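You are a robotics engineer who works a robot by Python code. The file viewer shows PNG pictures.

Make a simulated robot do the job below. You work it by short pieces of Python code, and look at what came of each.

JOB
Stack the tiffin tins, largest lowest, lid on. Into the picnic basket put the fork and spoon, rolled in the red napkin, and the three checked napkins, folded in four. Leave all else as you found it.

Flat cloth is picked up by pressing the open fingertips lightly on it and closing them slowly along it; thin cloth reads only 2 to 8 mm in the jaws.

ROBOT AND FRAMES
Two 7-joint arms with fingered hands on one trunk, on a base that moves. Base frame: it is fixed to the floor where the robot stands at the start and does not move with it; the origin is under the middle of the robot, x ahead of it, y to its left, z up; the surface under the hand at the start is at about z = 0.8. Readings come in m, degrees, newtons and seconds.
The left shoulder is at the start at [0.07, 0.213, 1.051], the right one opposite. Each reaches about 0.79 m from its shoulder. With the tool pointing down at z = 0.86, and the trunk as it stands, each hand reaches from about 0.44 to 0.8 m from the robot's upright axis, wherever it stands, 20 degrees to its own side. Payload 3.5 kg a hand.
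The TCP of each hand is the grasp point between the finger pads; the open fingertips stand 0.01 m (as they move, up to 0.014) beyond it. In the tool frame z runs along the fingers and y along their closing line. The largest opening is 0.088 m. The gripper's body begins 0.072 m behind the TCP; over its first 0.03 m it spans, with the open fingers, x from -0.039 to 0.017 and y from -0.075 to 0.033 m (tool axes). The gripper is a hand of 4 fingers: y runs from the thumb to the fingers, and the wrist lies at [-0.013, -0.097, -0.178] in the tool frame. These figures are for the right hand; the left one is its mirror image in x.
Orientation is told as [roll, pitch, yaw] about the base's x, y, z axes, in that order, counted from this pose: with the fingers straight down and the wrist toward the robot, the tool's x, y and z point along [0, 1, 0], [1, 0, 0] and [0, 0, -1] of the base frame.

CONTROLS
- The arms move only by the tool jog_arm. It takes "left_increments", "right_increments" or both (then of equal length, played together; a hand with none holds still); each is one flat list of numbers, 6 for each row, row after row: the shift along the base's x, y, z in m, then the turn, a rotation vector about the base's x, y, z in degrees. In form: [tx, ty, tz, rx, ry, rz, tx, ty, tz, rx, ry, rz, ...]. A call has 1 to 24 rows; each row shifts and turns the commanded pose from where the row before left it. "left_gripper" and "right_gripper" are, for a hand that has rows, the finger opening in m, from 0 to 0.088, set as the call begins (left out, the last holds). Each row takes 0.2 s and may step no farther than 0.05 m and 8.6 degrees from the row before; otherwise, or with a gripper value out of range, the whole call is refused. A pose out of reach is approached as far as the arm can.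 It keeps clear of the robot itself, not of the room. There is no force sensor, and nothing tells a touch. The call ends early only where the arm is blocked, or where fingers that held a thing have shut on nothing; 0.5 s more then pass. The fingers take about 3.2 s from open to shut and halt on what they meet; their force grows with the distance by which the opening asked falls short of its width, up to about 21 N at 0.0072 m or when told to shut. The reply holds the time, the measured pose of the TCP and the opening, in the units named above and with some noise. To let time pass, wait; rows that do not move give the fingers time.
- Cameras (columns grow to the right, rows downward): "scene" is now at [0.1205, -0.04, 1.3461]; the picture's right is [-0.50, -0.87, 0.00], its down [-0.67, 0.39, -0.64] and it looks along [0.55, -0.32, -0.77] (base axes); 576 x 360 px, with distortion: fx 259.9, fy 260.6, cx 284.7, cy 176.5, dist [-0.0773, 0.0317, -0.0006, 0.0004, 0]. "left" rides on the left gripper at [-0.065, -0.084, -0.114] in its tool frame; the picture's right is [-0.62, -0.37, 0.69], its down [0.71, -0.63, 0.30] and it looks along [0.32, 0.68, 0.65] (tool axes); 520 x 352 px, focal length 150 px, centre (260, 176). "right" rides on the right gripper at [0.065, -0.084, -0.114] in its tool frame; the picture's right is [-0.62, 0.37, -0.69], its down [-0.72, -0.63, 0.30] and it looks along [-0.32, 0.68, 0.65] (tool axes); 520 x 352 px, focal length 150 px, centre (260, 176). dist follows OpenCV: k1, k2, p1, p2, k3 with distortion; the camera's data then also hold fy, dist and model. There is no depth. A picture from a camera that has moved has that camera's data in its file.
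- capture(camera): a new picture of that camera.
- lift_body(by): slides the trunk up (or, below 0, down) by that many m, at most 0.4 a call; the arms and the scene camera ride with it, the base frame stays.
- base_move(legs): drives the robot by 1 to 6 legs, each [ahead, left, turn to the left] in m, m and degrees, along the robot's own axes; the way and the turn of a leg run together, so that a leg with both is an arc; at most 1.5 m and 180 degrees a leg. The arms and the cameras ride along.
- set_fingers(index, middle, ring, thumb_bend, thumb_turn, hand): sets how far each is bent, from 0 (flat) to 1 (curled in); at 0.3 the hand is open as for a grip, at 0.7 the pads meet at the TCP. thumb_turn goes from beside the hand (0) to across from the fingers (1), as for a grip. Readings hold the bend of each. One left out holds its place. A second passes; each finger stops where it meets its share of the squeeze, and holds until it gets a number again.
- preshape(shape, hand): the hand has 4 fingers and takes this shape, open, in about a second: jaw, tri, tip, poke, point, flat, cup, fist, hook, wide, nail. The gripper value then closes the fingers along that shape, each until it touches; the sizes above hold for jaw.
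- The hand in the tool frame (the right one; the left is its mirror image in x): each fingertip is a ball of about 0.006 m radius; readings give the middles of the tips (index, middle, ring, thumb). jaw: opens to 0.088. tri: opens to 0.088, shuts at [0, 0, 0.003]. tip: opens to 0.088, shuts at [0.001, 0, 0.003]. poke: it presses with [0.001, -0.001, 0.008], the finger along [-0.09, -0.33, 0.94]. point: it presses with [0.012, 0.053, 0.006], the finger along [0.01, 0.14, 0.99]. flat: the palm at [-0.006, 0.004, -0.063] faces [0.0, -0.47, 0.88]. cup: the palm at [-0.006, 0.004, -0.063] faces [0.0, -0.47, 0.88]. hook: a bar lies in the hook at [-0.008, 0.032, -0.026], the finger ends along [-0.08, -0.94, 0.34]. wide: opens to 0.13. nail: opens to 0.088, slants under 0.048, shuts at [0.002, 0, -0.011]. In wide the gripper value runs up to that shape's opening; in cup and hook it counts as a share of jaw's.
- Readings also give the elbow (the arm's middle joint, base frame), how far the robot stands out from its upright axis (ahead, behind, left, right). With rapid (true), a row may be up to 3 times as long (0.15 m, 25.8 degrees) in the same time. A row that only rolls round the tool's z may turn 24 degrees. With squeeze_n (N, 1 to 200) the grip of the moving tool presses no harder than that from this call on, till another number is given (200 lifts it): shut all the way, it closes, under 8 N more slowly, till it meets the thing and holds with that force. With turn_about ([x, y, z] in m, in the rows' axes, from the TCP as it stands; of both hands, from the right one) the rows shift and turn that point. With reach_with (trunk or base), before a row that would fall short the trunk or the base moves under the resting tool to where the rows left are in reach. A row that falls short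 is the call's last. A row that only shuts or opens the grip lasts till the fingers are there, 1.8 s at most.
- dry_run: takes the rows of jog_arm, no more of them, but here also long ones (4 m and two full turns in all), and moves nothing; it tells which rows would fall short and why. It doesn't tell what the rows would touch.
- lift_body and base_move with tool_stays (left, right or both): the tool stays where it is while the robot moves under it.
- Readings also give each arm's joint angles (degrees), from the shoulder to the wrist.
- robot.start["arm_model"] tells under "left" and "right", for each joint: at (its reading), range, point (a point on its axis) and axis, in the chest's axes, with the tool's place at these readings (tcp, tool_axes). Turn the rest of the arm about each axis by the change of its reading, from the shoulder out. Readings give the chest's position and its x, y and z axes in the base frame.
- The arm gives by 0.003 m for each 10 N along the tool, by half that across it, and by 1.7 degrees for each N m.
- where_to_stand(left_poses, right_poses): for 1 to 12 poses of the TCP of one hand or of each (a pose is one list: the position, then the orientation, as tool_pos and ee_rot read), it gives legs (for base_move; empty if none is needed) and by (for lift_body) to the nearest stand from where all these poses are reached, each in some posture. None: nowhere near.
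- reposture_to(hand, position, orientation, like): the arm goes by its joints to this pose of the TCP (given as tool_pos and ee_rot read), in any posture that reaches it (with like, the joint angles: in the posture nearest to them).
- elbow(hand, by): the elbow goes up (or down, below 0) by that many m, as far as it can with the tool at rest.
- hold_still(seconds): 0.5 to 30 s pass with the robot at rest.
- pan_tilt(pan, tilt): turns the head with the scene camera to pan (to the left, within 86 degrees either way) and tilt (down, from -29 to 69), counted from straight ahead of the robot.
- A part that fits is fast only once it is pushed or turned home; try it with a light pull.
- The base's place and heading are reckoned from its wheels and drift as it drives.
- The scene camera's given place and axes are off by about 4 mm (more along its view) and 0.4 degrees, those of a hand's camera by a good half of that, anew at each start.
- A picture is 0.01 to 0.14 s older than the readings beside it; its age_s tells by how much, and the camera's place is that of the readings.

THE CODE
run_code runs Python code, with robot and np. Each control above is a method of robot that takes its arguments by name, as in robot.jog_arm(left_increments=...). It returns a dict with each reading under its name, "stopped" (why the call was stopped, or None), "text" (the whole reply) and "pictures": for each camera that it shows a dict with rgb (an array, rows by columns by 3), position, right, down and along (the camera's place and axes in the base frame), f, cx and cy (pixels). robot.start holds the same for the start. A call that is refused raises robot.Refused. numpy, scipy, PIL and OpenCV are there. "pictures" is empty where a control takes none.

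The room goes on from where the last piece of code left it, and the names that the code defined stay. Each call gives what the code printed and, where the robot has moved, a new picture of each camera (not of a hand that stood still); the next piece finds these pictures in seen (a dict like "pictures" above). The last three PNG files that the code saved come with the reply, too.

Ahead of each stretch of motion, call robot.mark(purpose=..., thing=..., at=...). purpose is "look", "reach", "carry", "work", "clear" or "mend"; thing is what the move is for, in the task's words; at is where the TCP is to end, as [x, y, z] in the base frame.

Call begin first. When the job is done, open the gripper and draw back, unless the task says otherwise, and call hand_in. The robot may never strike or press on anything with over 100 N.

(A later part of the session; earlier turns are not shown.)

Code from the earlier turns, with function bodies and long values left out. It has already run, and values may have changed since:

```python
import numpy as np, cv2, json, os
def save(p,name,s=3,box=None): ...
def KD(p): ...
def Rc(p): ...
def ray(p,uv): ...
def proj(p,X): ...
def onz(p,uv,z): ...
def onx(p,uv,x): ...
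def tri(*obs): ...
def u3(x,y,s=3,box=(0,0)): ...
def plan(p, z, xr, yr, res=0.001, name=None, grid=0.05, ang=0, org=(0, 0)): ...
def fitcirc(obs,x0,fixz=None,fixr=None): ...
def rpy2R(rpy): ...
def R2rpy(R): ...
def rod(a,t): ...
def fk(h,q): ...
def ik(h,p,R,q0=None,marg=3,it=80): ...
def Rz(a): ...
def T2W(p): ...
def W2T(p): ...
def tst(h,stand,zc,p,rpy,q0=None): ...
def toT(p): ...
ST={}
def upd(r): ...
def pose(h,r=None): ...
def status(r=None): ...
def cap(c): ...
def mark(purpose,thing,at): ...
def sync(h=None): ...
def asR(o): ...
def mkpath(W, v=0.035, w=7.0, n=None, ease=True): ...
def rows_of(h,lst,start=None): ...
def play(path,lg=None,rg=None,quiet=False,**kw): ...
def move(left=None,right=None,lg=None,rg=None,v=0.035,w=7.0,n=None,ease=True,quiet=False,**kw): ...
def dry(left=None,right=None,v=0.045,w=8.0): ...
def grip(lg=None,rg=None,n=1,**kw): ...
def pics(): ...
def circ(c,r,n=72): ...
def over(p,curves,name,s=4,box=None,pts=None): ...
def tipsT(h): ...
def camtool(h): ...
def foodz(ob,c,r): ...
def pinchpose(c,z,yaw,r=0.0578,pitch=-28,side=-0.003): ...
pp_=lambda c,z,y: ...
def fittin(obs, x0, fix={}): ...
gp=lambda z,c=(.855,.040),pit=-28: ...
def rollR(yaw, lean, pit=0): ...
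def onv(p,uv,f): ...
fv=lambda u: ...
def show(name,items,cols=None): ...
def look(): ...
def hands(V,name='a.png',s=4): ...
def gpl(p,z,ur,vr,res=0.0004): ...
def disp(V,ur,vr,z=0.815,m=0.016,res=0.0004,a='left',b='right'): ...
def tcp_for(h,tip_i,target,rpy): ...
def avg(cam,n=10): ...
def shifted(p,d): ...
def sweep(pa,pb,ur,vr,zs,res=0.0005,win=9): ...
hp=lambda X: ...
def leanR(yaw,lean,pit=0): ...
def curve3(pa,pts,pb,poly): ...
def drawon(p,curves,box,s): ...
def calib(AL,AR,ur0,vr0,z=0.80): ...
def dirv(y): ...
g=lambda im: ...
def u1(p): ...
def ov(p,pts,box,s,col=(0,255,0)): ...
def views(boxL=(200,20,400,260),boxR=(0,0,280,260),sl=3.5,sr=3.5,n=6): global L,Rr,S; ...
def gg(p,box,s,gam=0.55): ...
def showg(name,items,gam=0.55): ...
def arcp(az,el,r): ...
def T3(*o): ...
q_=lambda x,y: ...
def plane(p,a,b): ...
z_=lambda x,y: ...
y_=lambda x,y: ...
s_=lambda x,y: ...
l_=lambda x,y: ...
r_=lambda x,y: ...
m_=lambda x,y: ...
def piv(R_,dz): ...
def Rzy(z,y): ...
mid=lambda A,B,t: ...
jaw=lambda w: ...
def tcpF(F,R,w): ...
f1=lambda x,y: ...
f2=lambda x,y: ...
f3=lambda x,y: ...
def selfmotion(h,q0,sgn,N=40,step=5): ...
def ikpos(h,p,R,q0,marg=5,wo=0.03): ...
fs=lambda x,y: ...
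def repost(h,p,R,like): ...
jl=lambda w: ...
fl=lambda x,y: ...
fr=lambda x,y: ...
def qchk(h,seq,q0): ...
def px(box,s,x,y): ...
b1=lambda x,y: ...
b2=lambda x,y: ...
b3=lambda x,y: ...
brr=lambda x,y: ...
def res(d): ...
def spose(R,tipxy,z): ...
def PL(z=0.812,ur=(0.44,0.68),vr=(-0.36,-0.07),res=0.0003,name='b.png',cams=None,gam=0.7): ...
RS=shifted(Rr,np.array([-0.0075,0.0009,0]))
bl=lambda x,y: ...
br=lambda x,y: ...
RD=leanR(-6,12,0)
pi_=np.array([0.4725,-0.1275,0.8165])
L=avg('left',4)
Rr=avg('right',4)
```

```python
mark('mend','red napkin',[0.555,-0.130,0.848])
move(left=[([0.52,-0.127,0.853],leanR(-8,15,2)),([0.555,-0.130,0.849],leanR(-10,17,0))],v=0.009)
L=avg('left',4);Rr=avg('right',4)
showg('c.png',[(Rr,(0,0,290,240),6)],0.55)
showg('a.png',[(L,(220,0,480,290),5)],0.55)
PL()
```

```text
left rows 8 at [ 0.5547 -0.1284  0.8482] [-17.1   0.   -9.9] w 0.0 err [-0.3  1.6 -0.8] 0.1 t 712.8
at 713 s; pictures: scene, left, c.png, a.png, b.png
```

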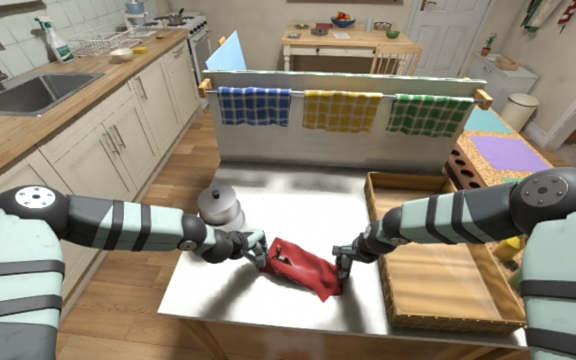

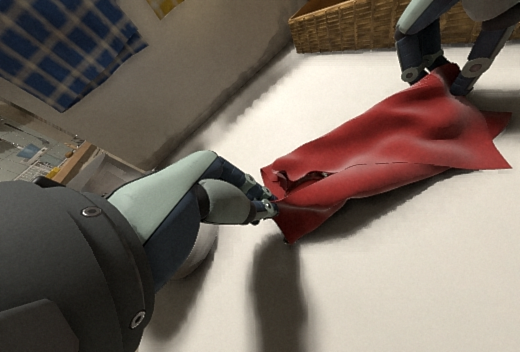

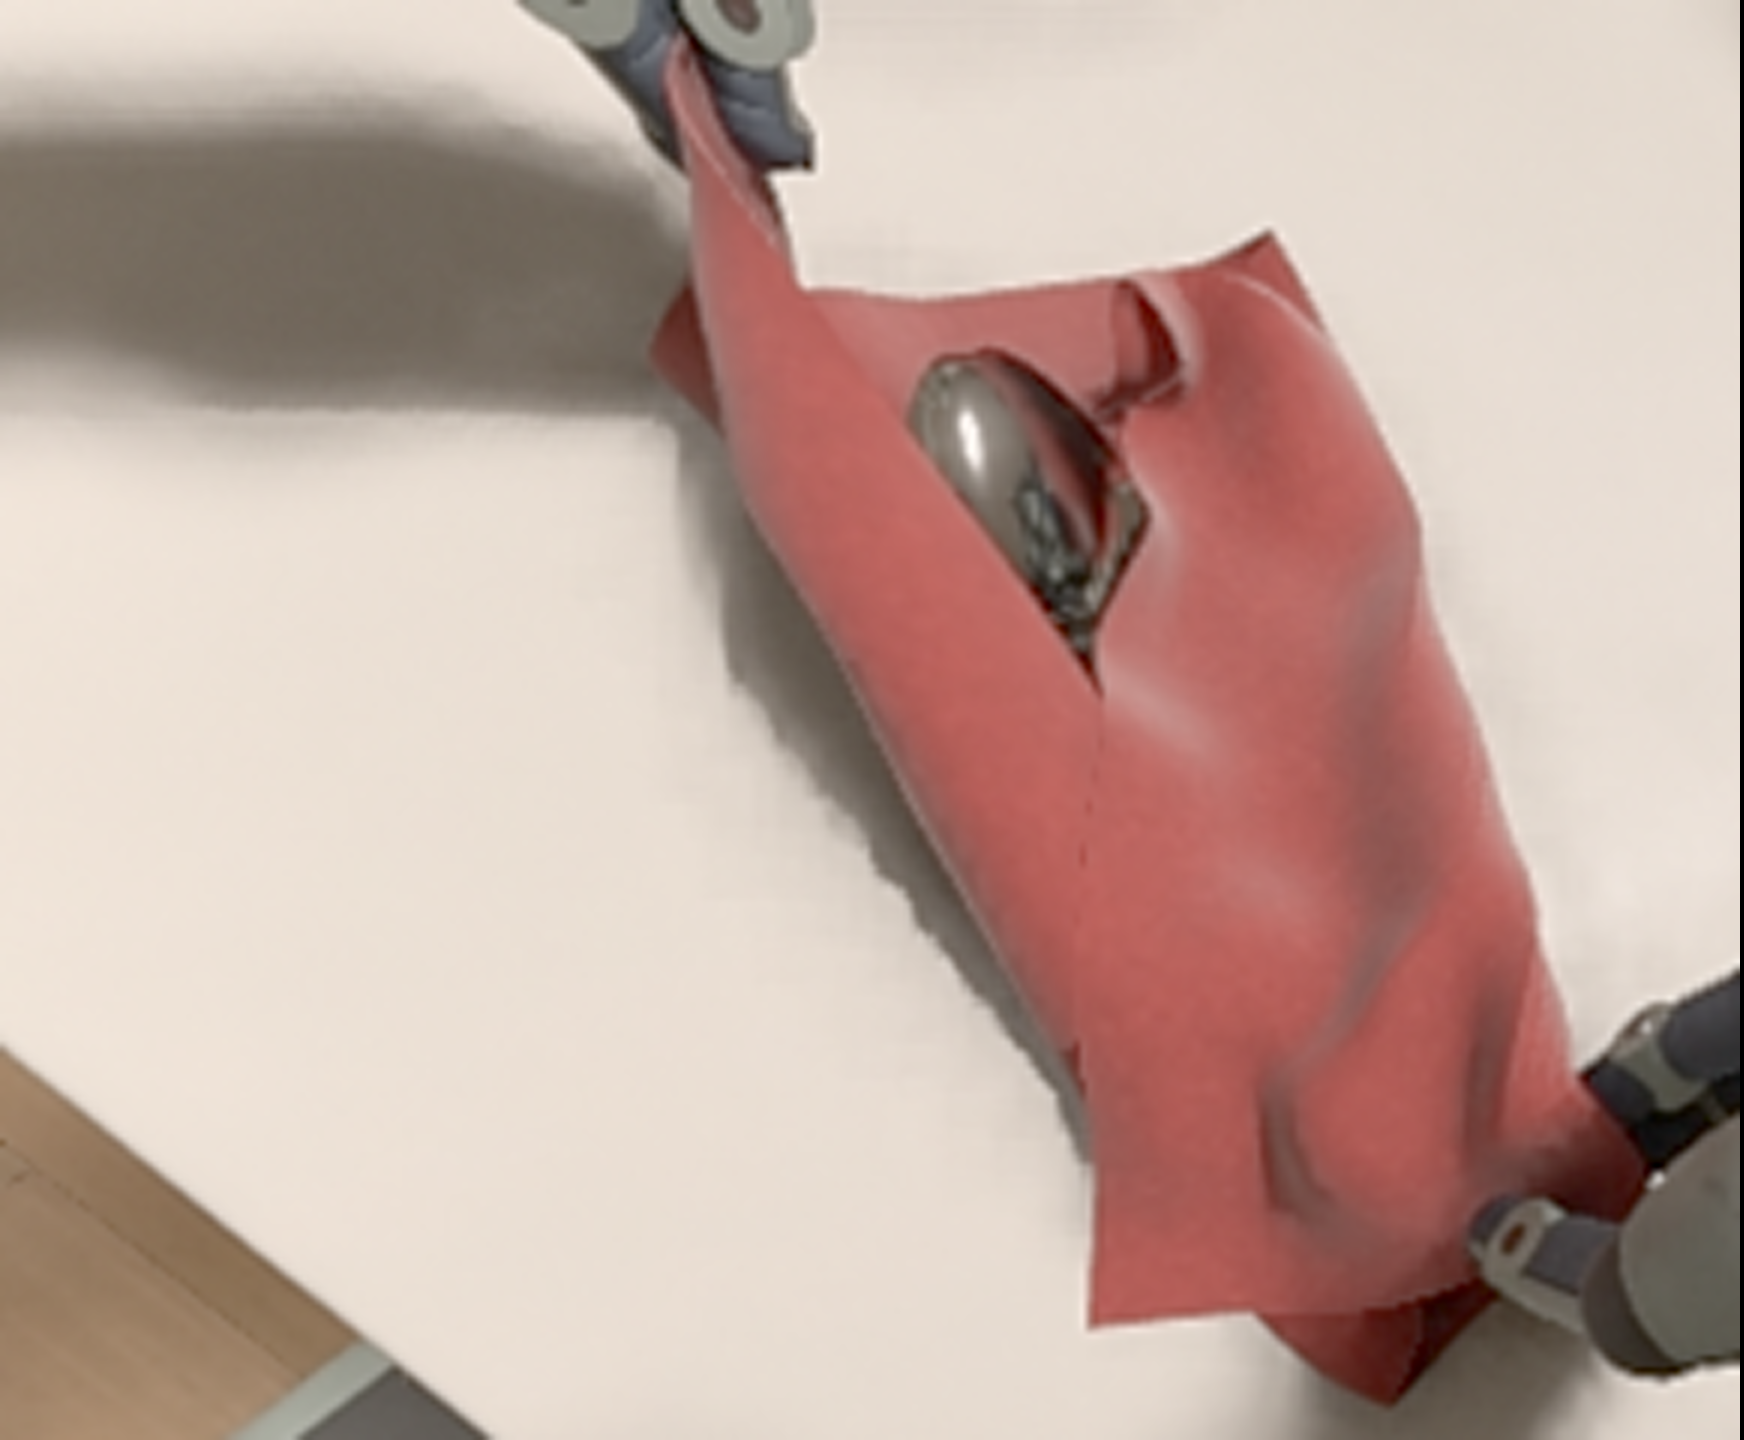

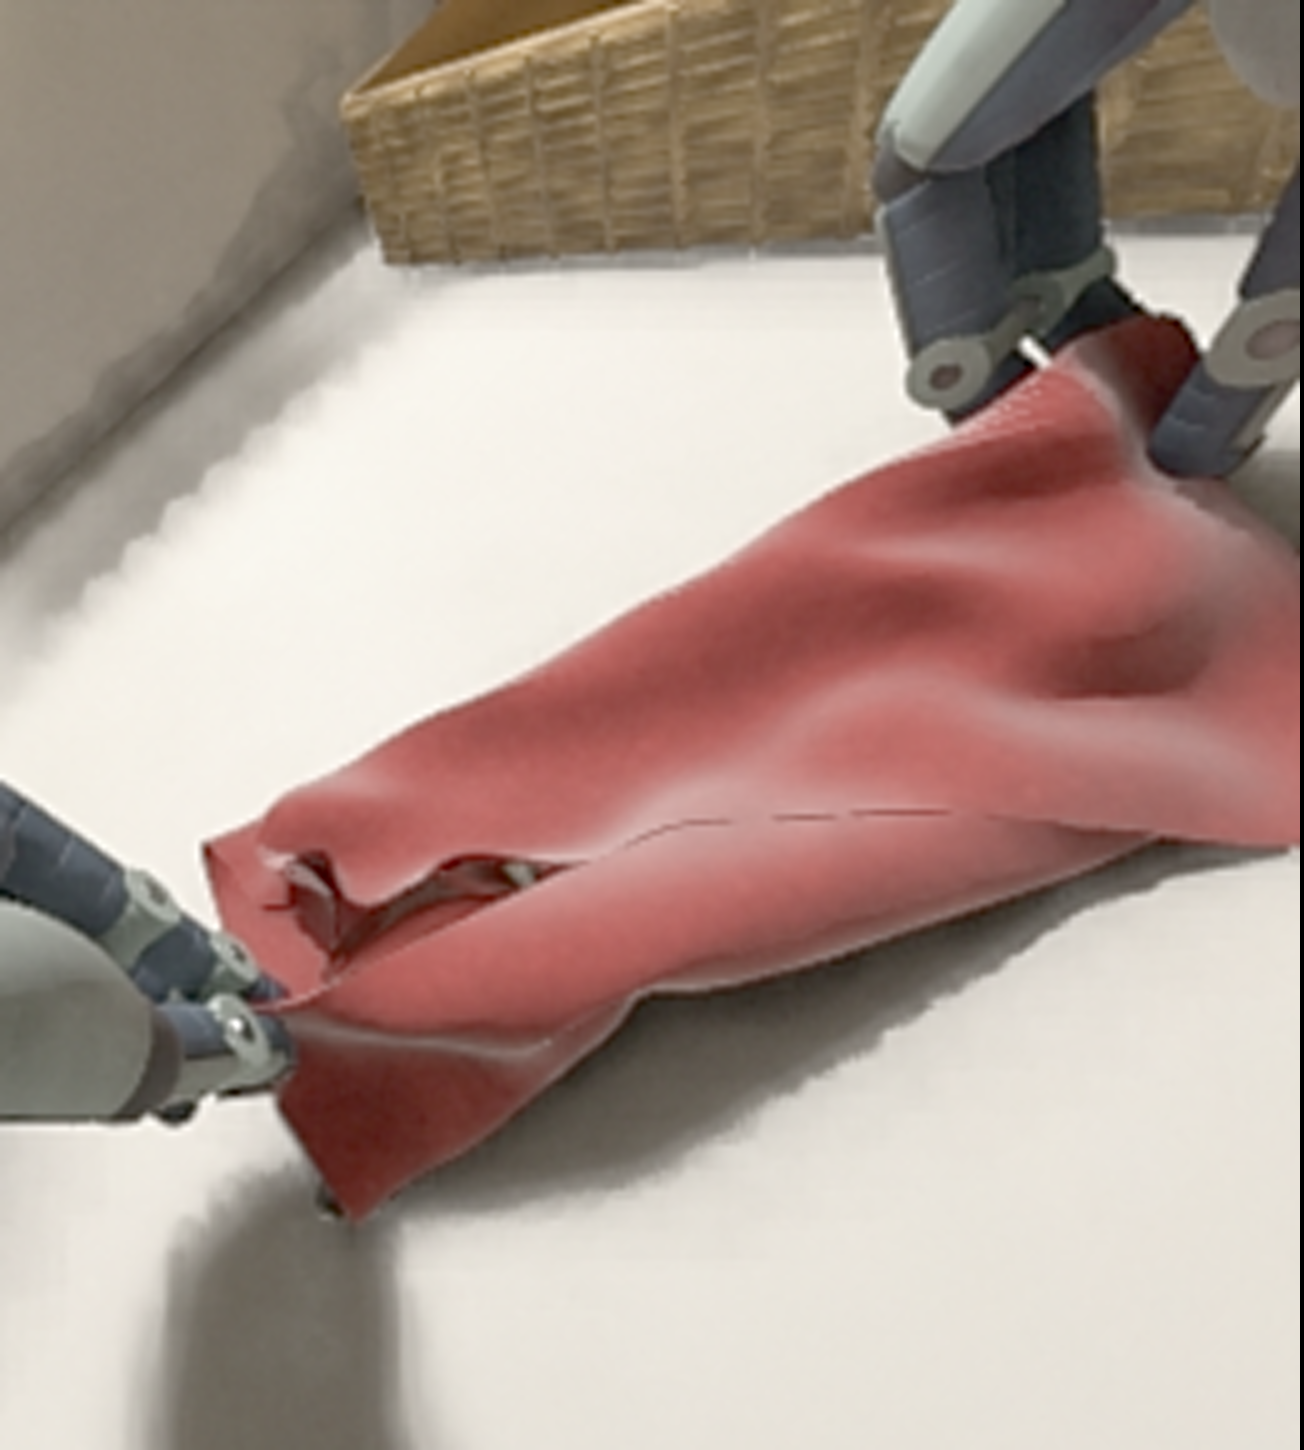

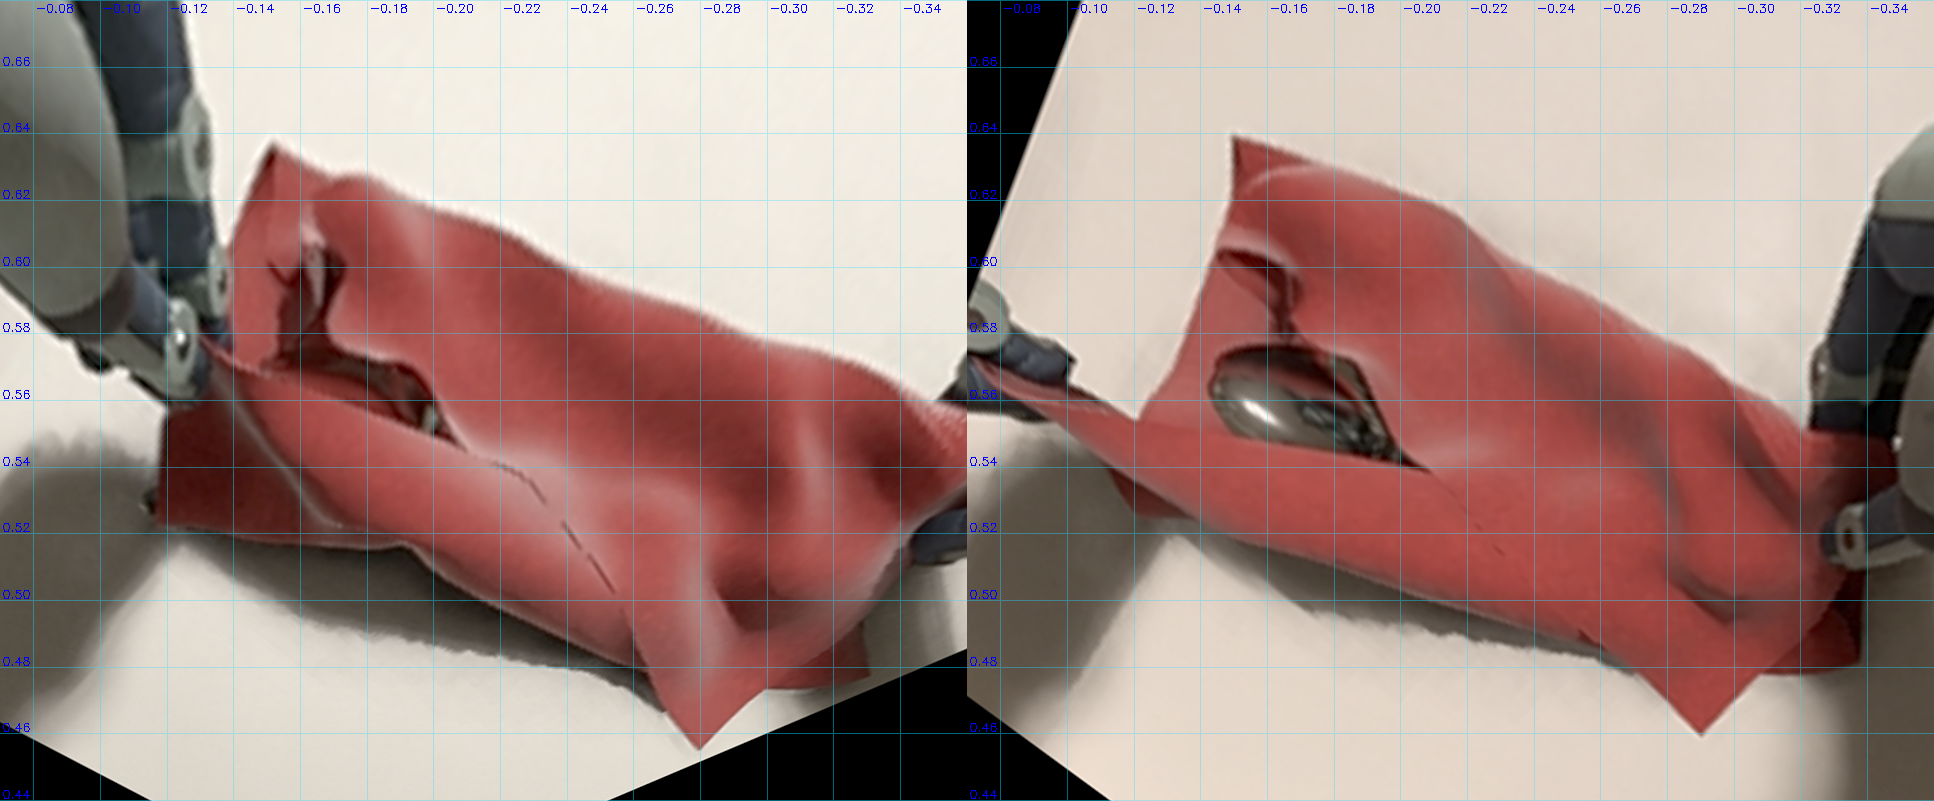

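```python
L=avg('left',8);Rr=avg('right',8);S=avg('scene',8)
status()
showg('c.png',[(Rr,(170,140,310,260),12)],0.45)
showg('a.png',[(L,(390,30,520,190),9)],0.5)
showg('b.png',[(S,(250,230,370,315),13)],0.6)
```

```text
t 712.8 stopped None base [ 0.0543 -0.2264] -0.1 zc 1.1689
  left [ 0.5547 -0.1284  0.8482] [-17.1   0.   -9.9] w 0.0 jaw q [103.4, 37.0, 47.2, 111.4, 19.9, 25.6, -32.7] elb [0.37 0.15 1.21]
  right [ 0.5262 -0.3297  0.8317] [15.3 25.1  7. ] w 0.0077 jaw q [114.3, 17.6, 29.0, 100.6, 18.8, -6.0, -9.0] elb [ 0.39 -0.51  1.26]
at 717 s; pictures: c.png, a.png, b.png
```

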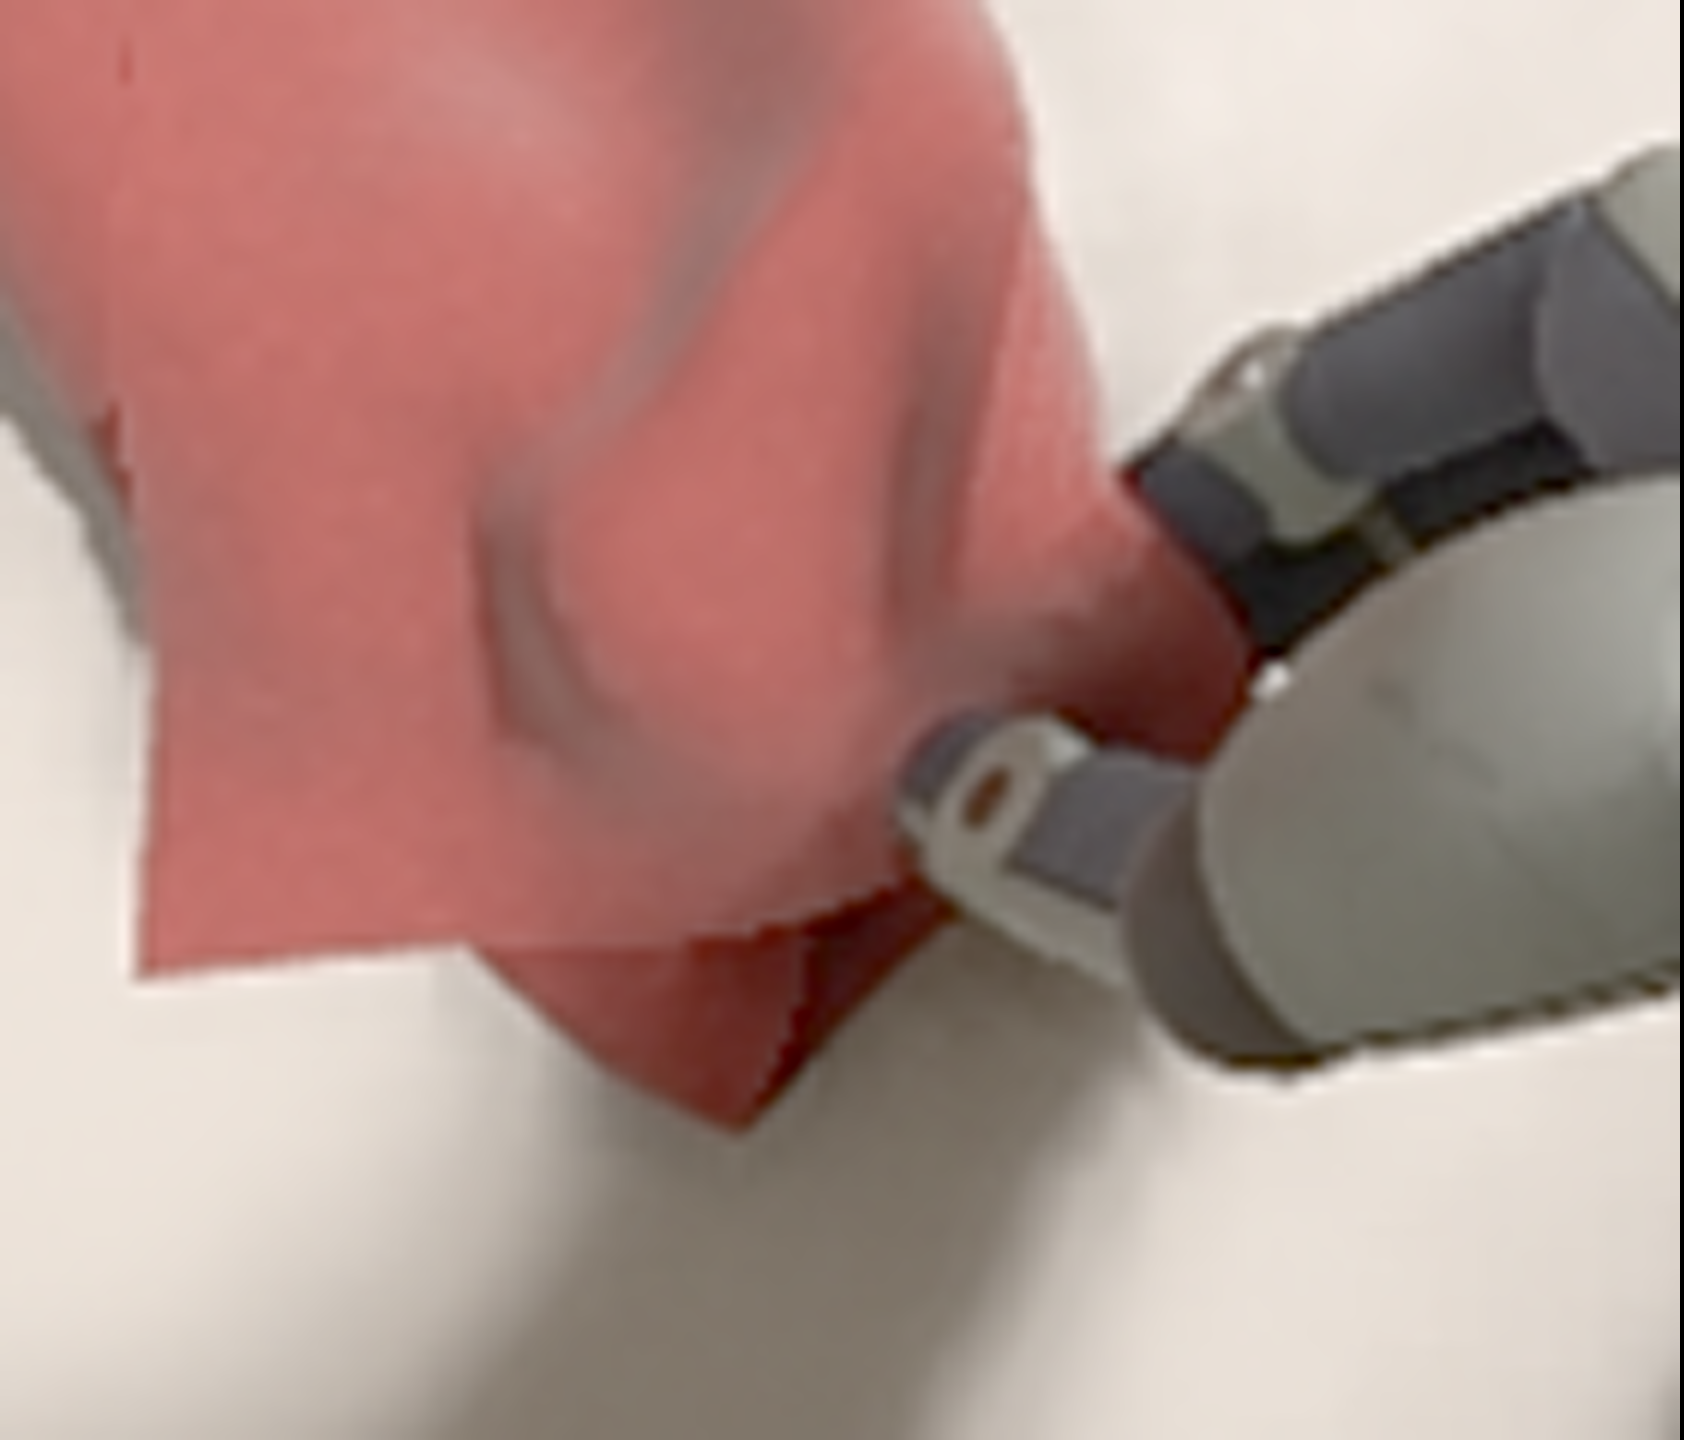

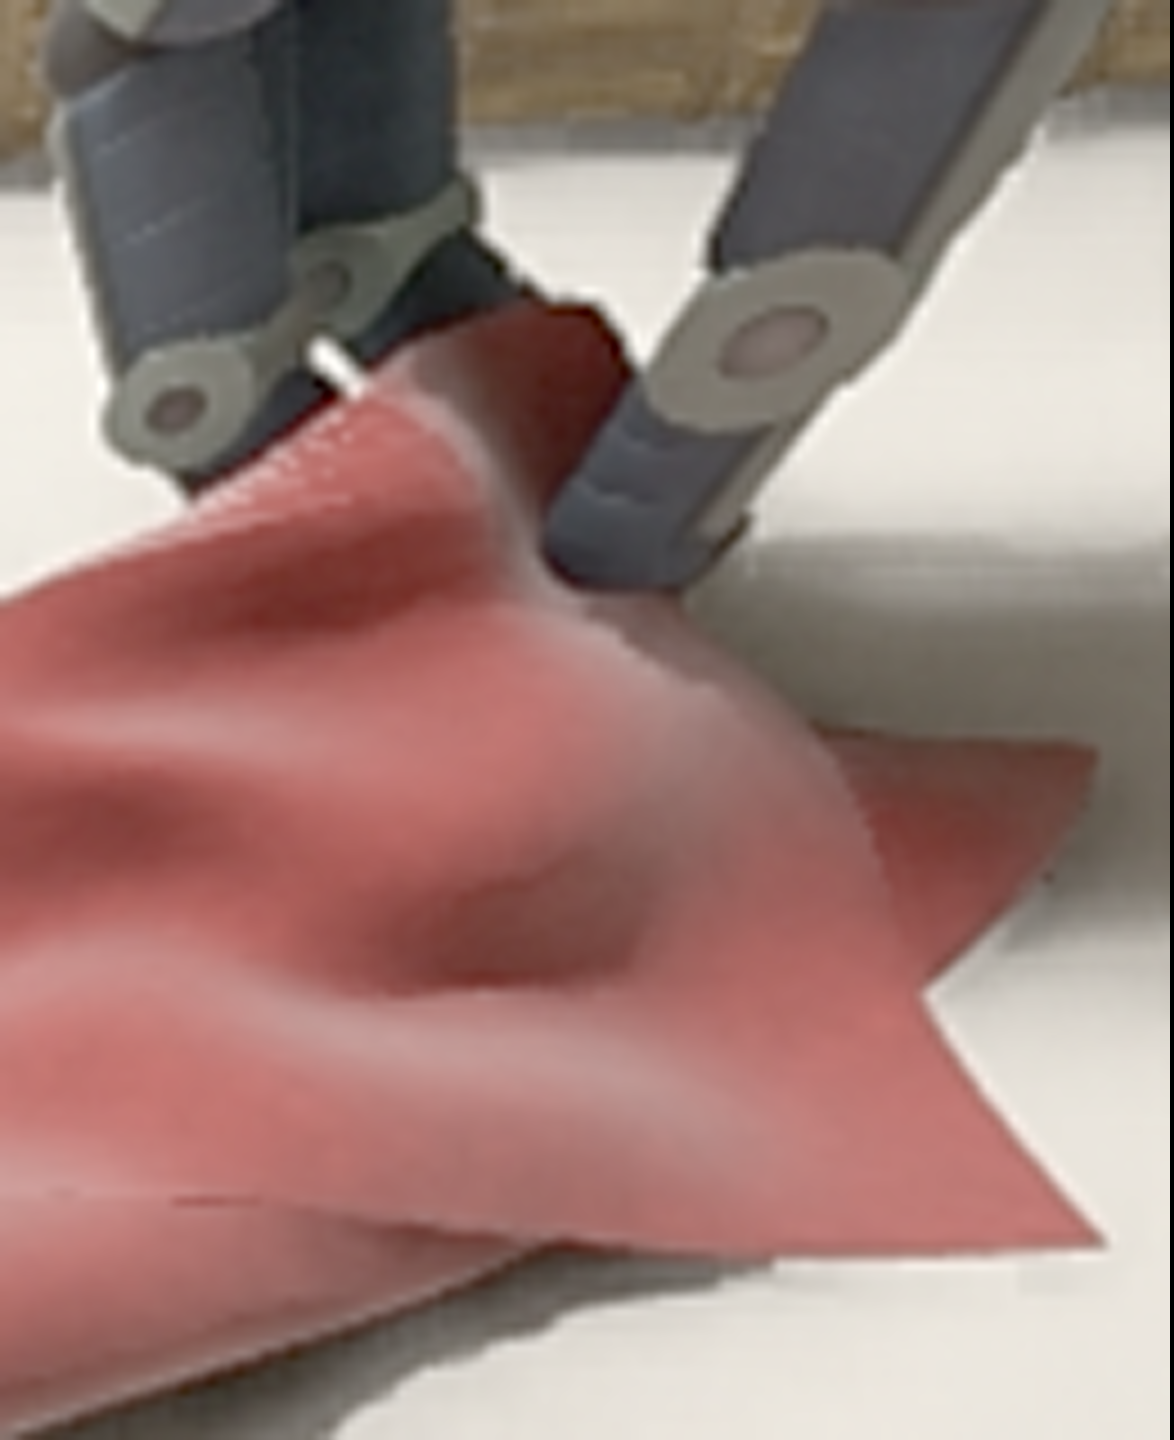

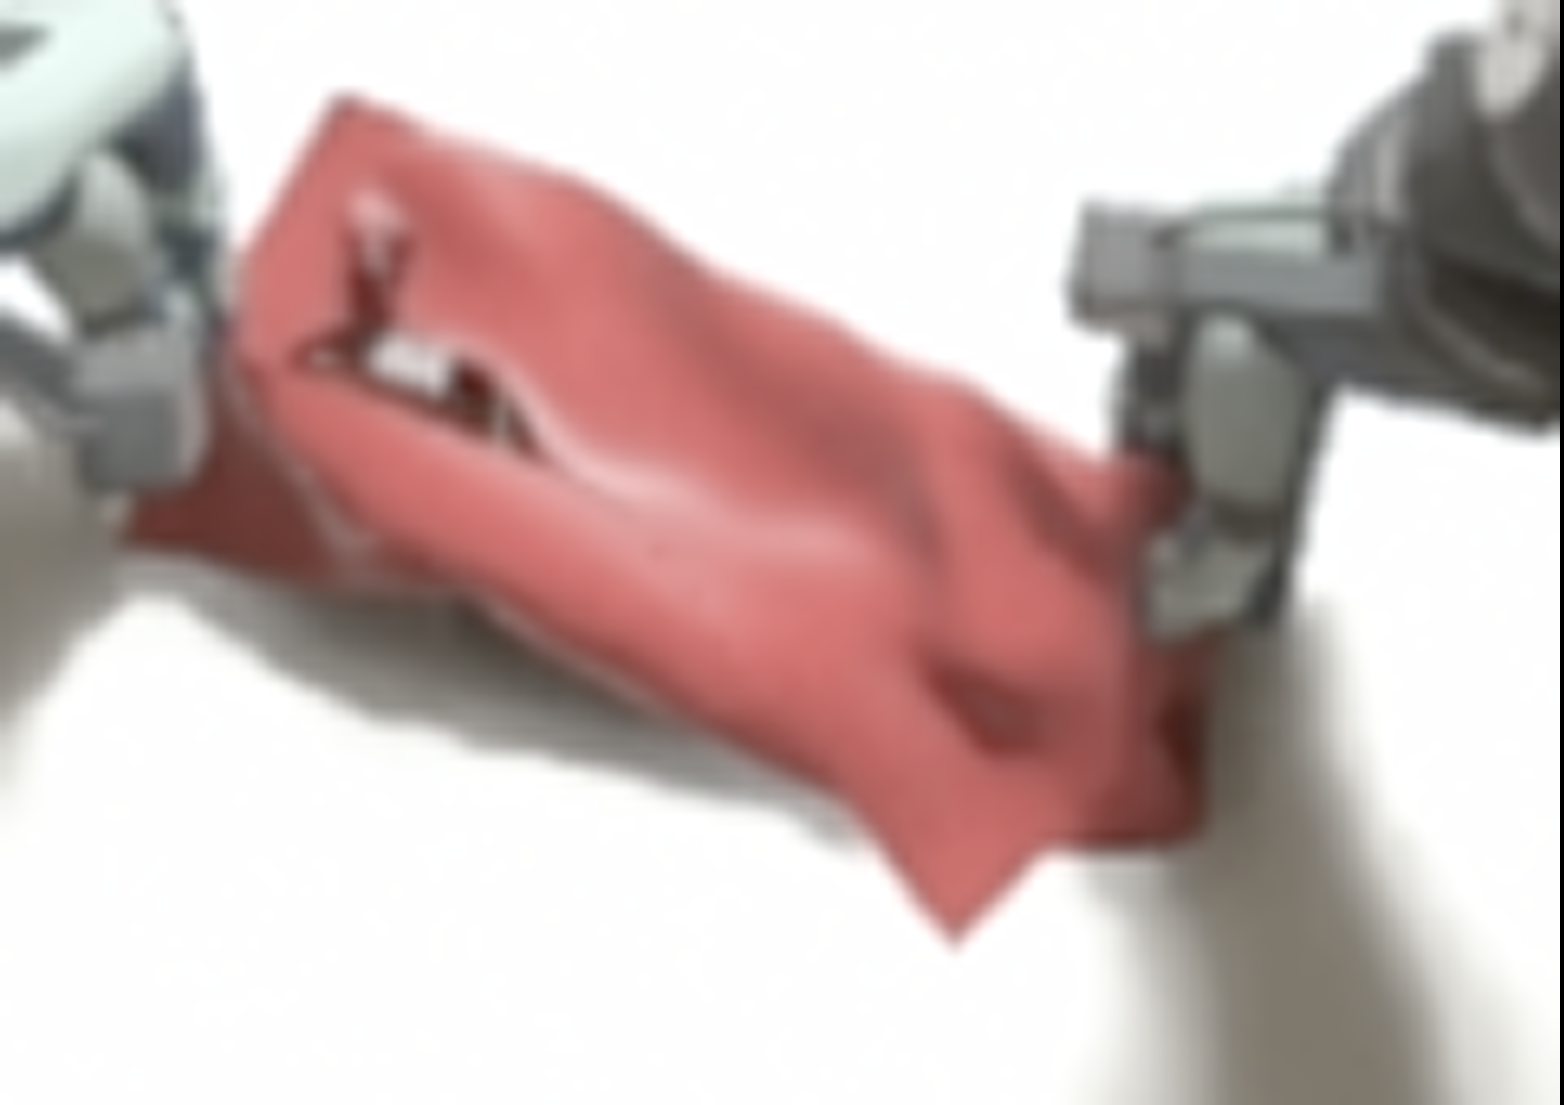

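```python
mark('mend','red napkin',[0.581,-0.134,0.819])
move(left=[([0.573,-0.132,0.836],leanR(-12,17,-6)),([0.582,-0.134,0.820],leanR(-13,17,-12))],v=0.008)
L=avg('left',4);Rr=avg('right',4)
showg('c.png',[(Rr,(0,0,290,240),6)],0.55)
showg('a.png',[(L,(220,0,520,290),5)],0.55)
PL()
```

```text
left rows 7 at [ 0.5817 -0.1322  0.8193] [-17.5 -11.4  -9.2] w 0.0 err [-0.3  1.8 -0.7] 0.3 t 718.7
at 719 s; pictures: scene, left, c.png, a.png, b.png
```

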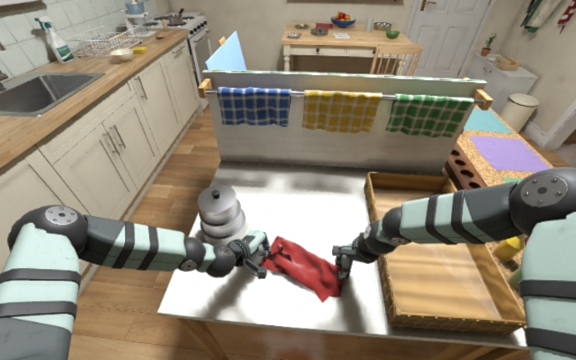

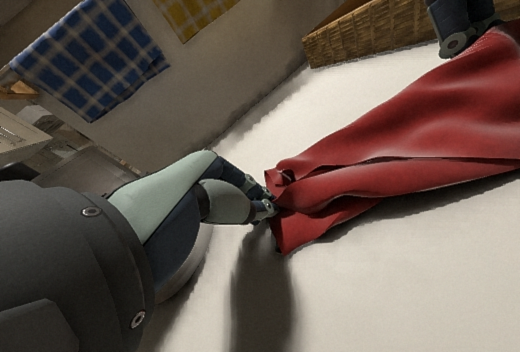

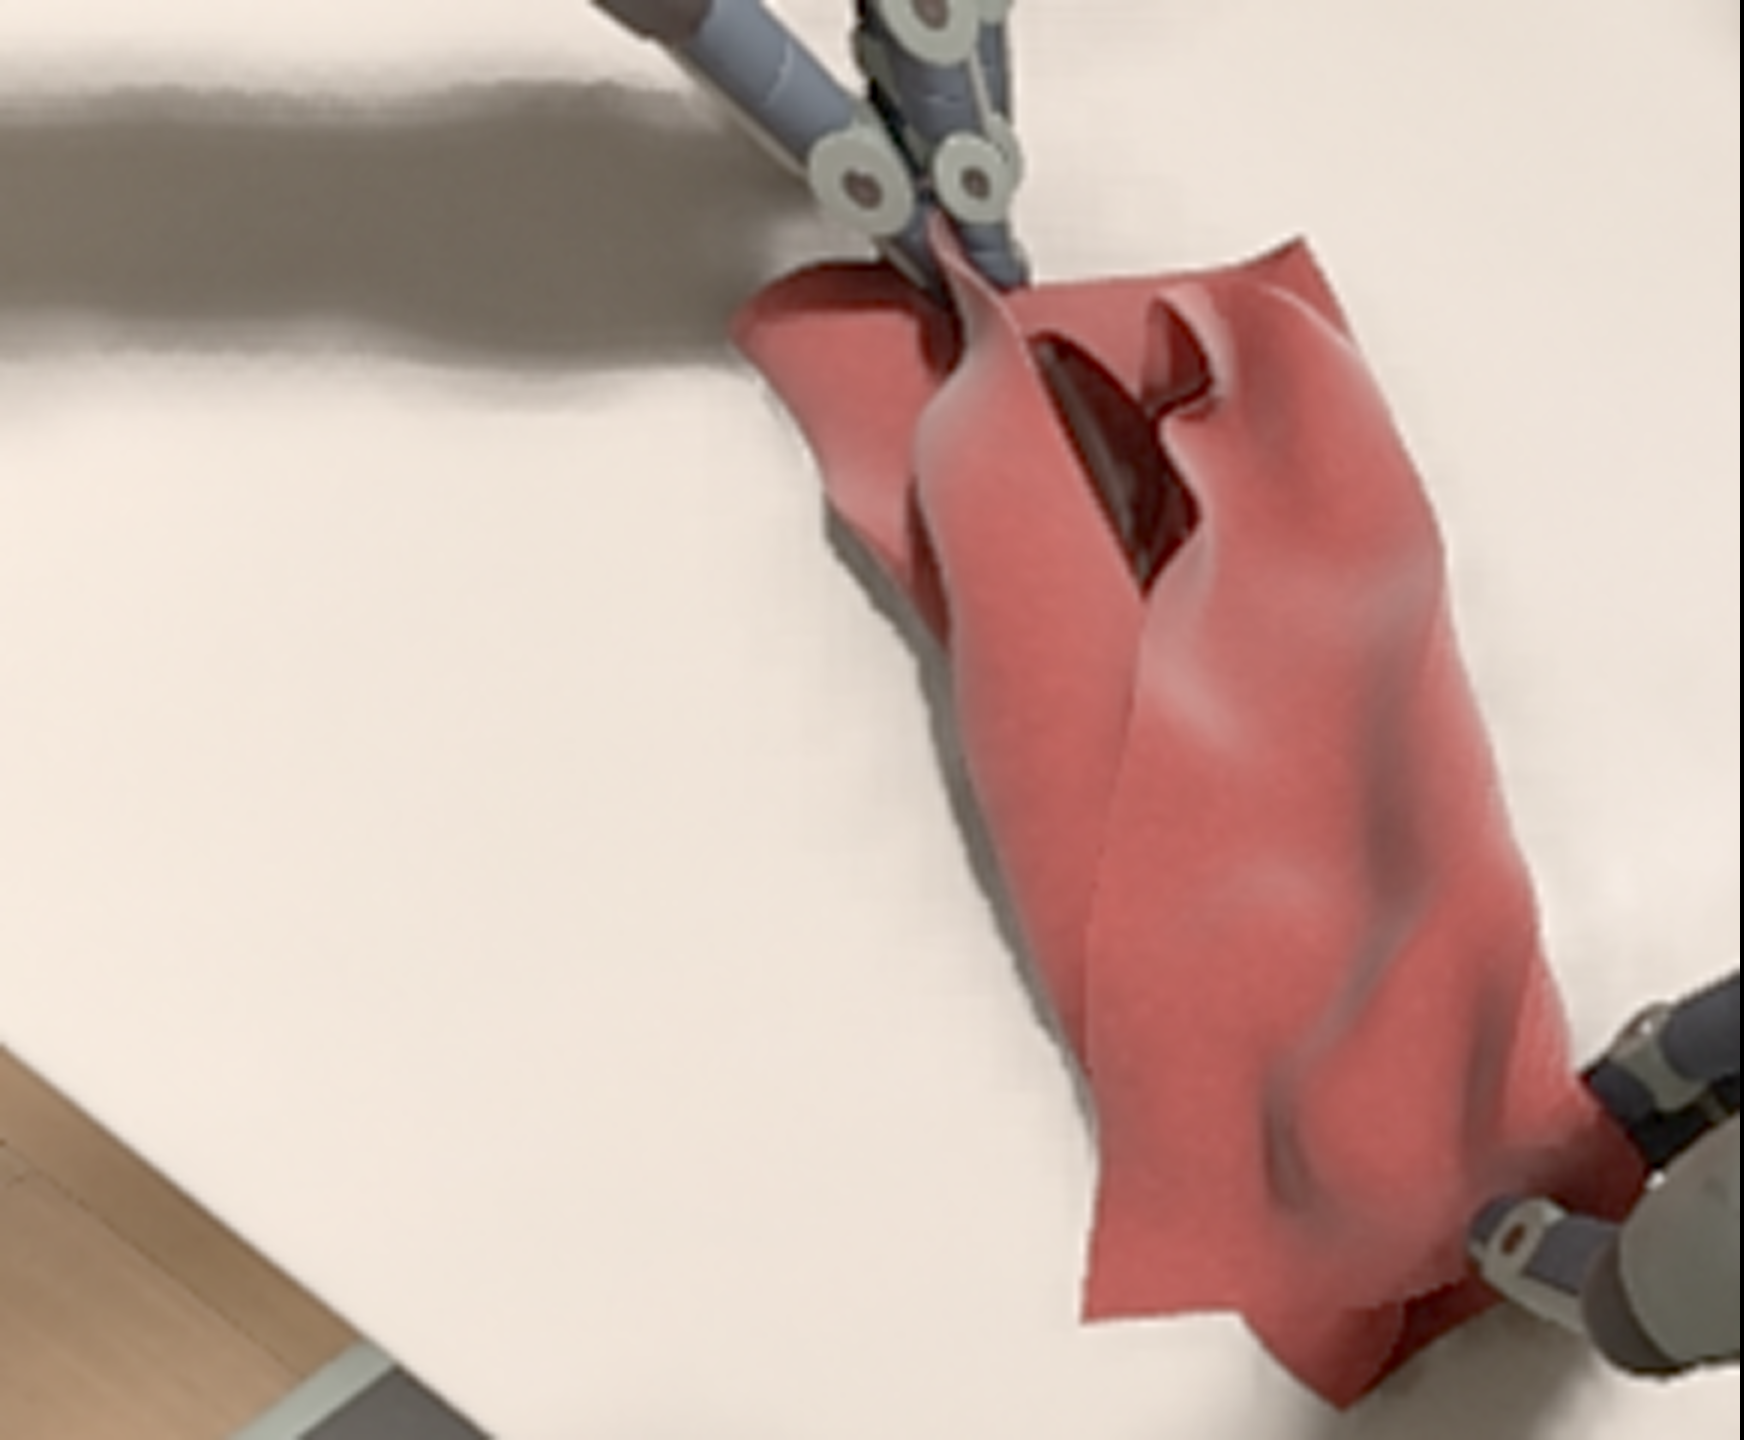

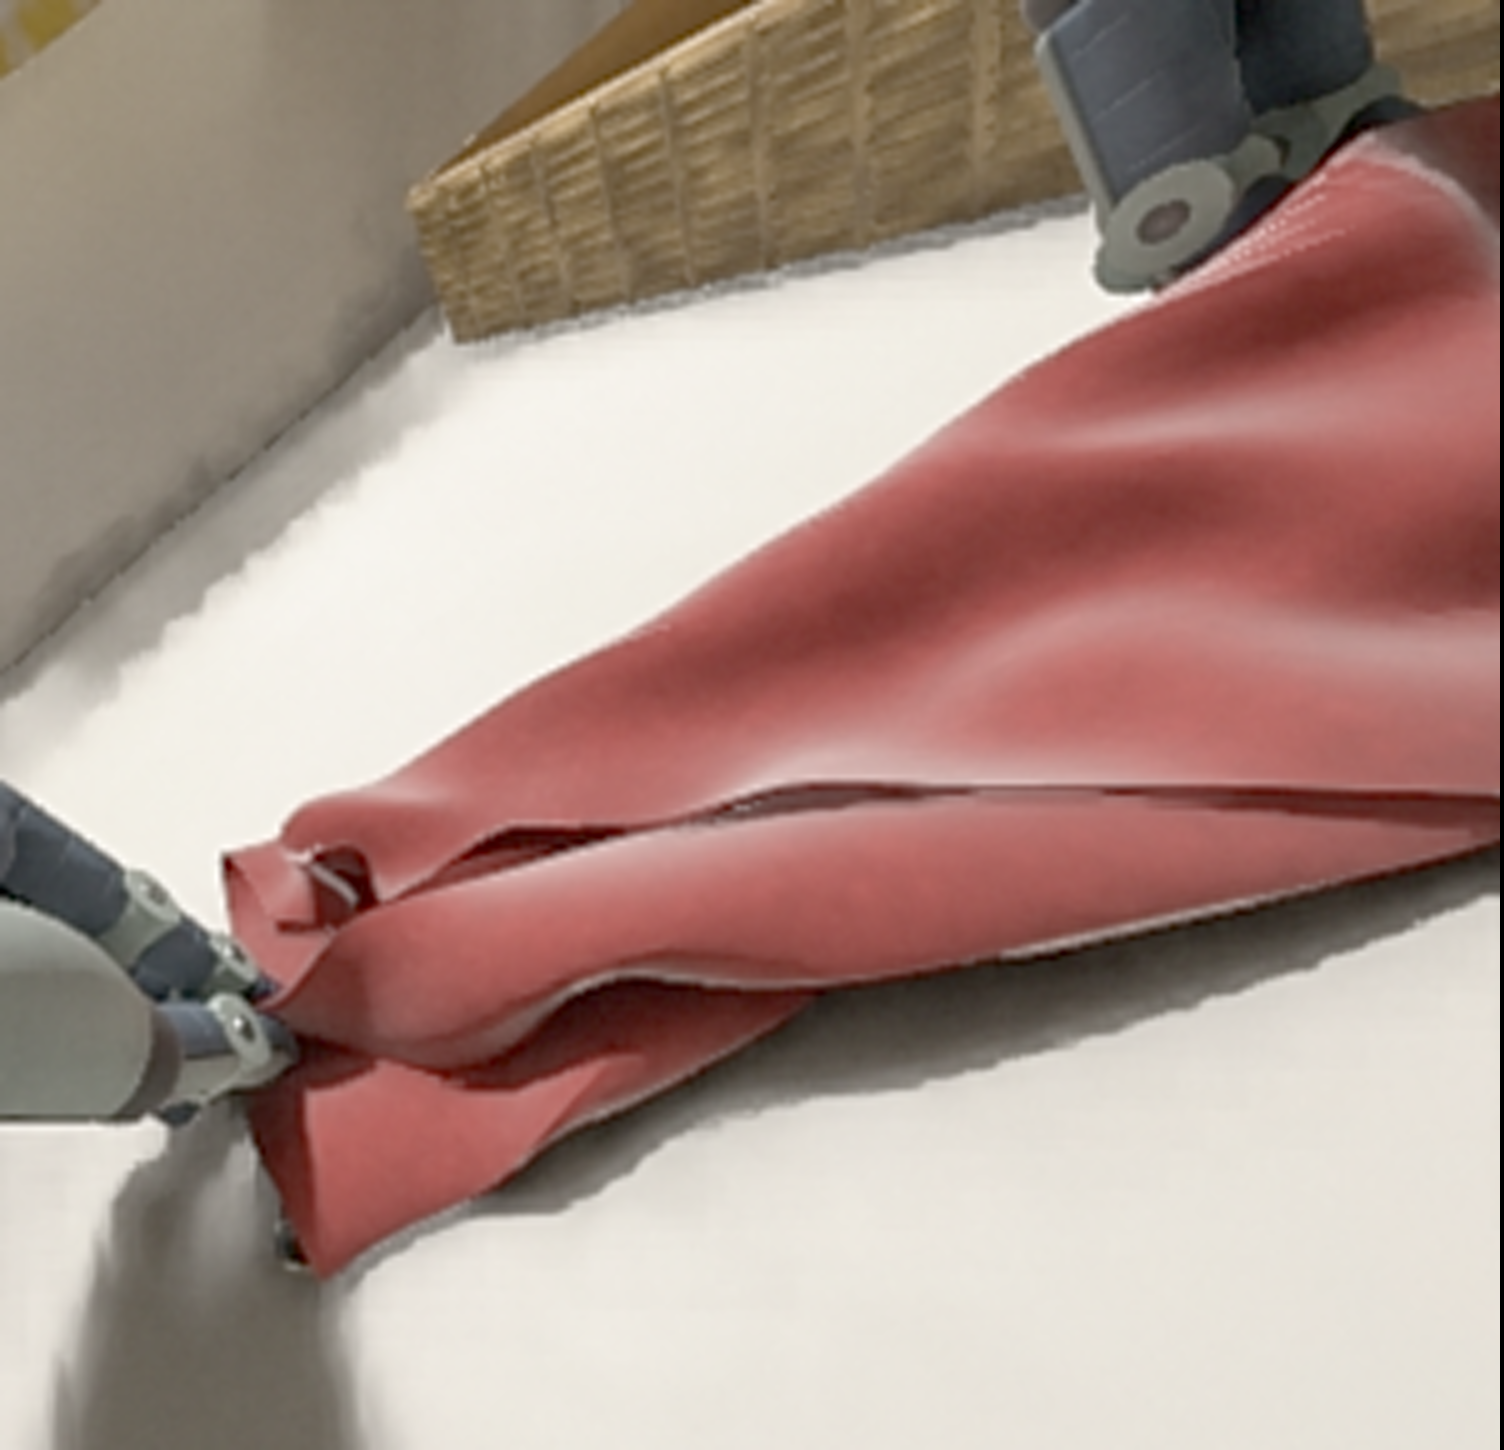

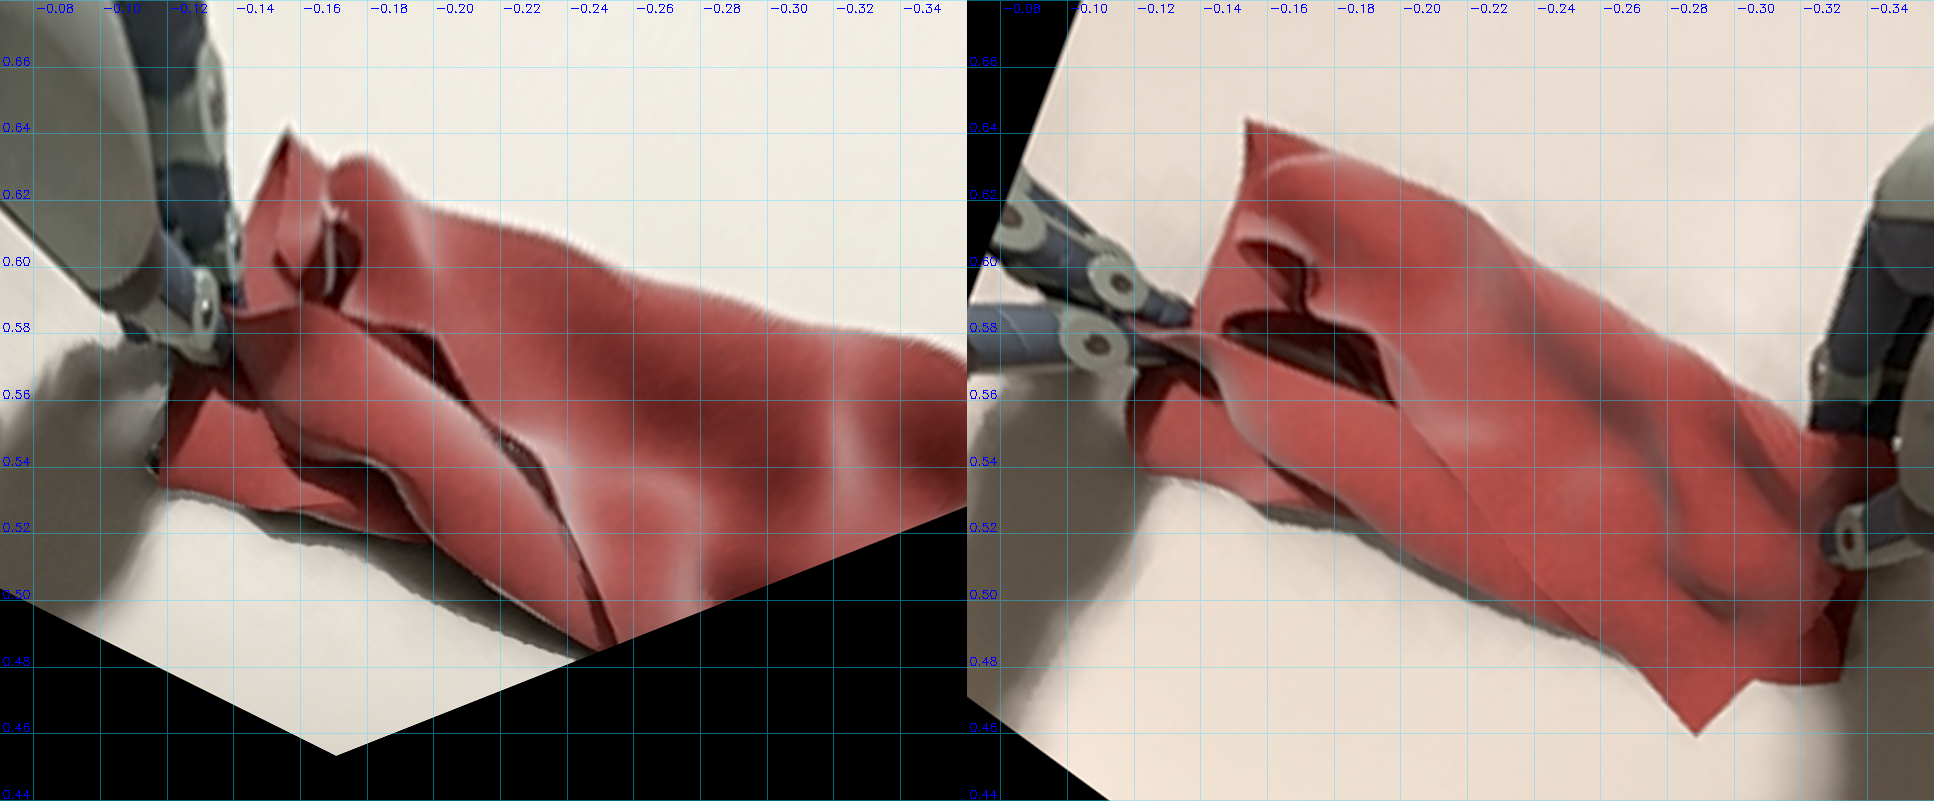

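```python
Rk=leanR(-13,17,-12)
mark('mend','red napkin',[0.605,-0.13,0.865])
move(left=[([0.592,-0.136,0.8195],Rk)],lg=0.02,n=3,ease=False)
move(left=[([0.612,-0.138,0.821],Rk),([0.612,-0.135,0.84],leanR(-13,16,-8)),([0.606,-0.135,0.866],leanR(-14,14,-2))],v=0.010)
L=avg('left',6);Rr=avg('right',6)
showg('c.png',[(Rr,(60,0,290,240),6)],0.55)
showg('a.png',[(L,(230,80,430,270),8)],0.55)
PL()
```

```text
left rows 3 at [ 0.5916 -0.1351  0.819 ] [-17.6 -11.4  -9.2] w 0.0206 err [-0.4  0.9 -0.5] 0.3 t 719.7
left rows 8 at [ 0.6066 -0.1331  0.8647] [-13.9  -1.8 -13.5] w 0.021 err [ 0.6  1.9 -1.3] 0.2 t 721.7
at 722 s; pictures: scene, left, c.png, a.png, b.png
```

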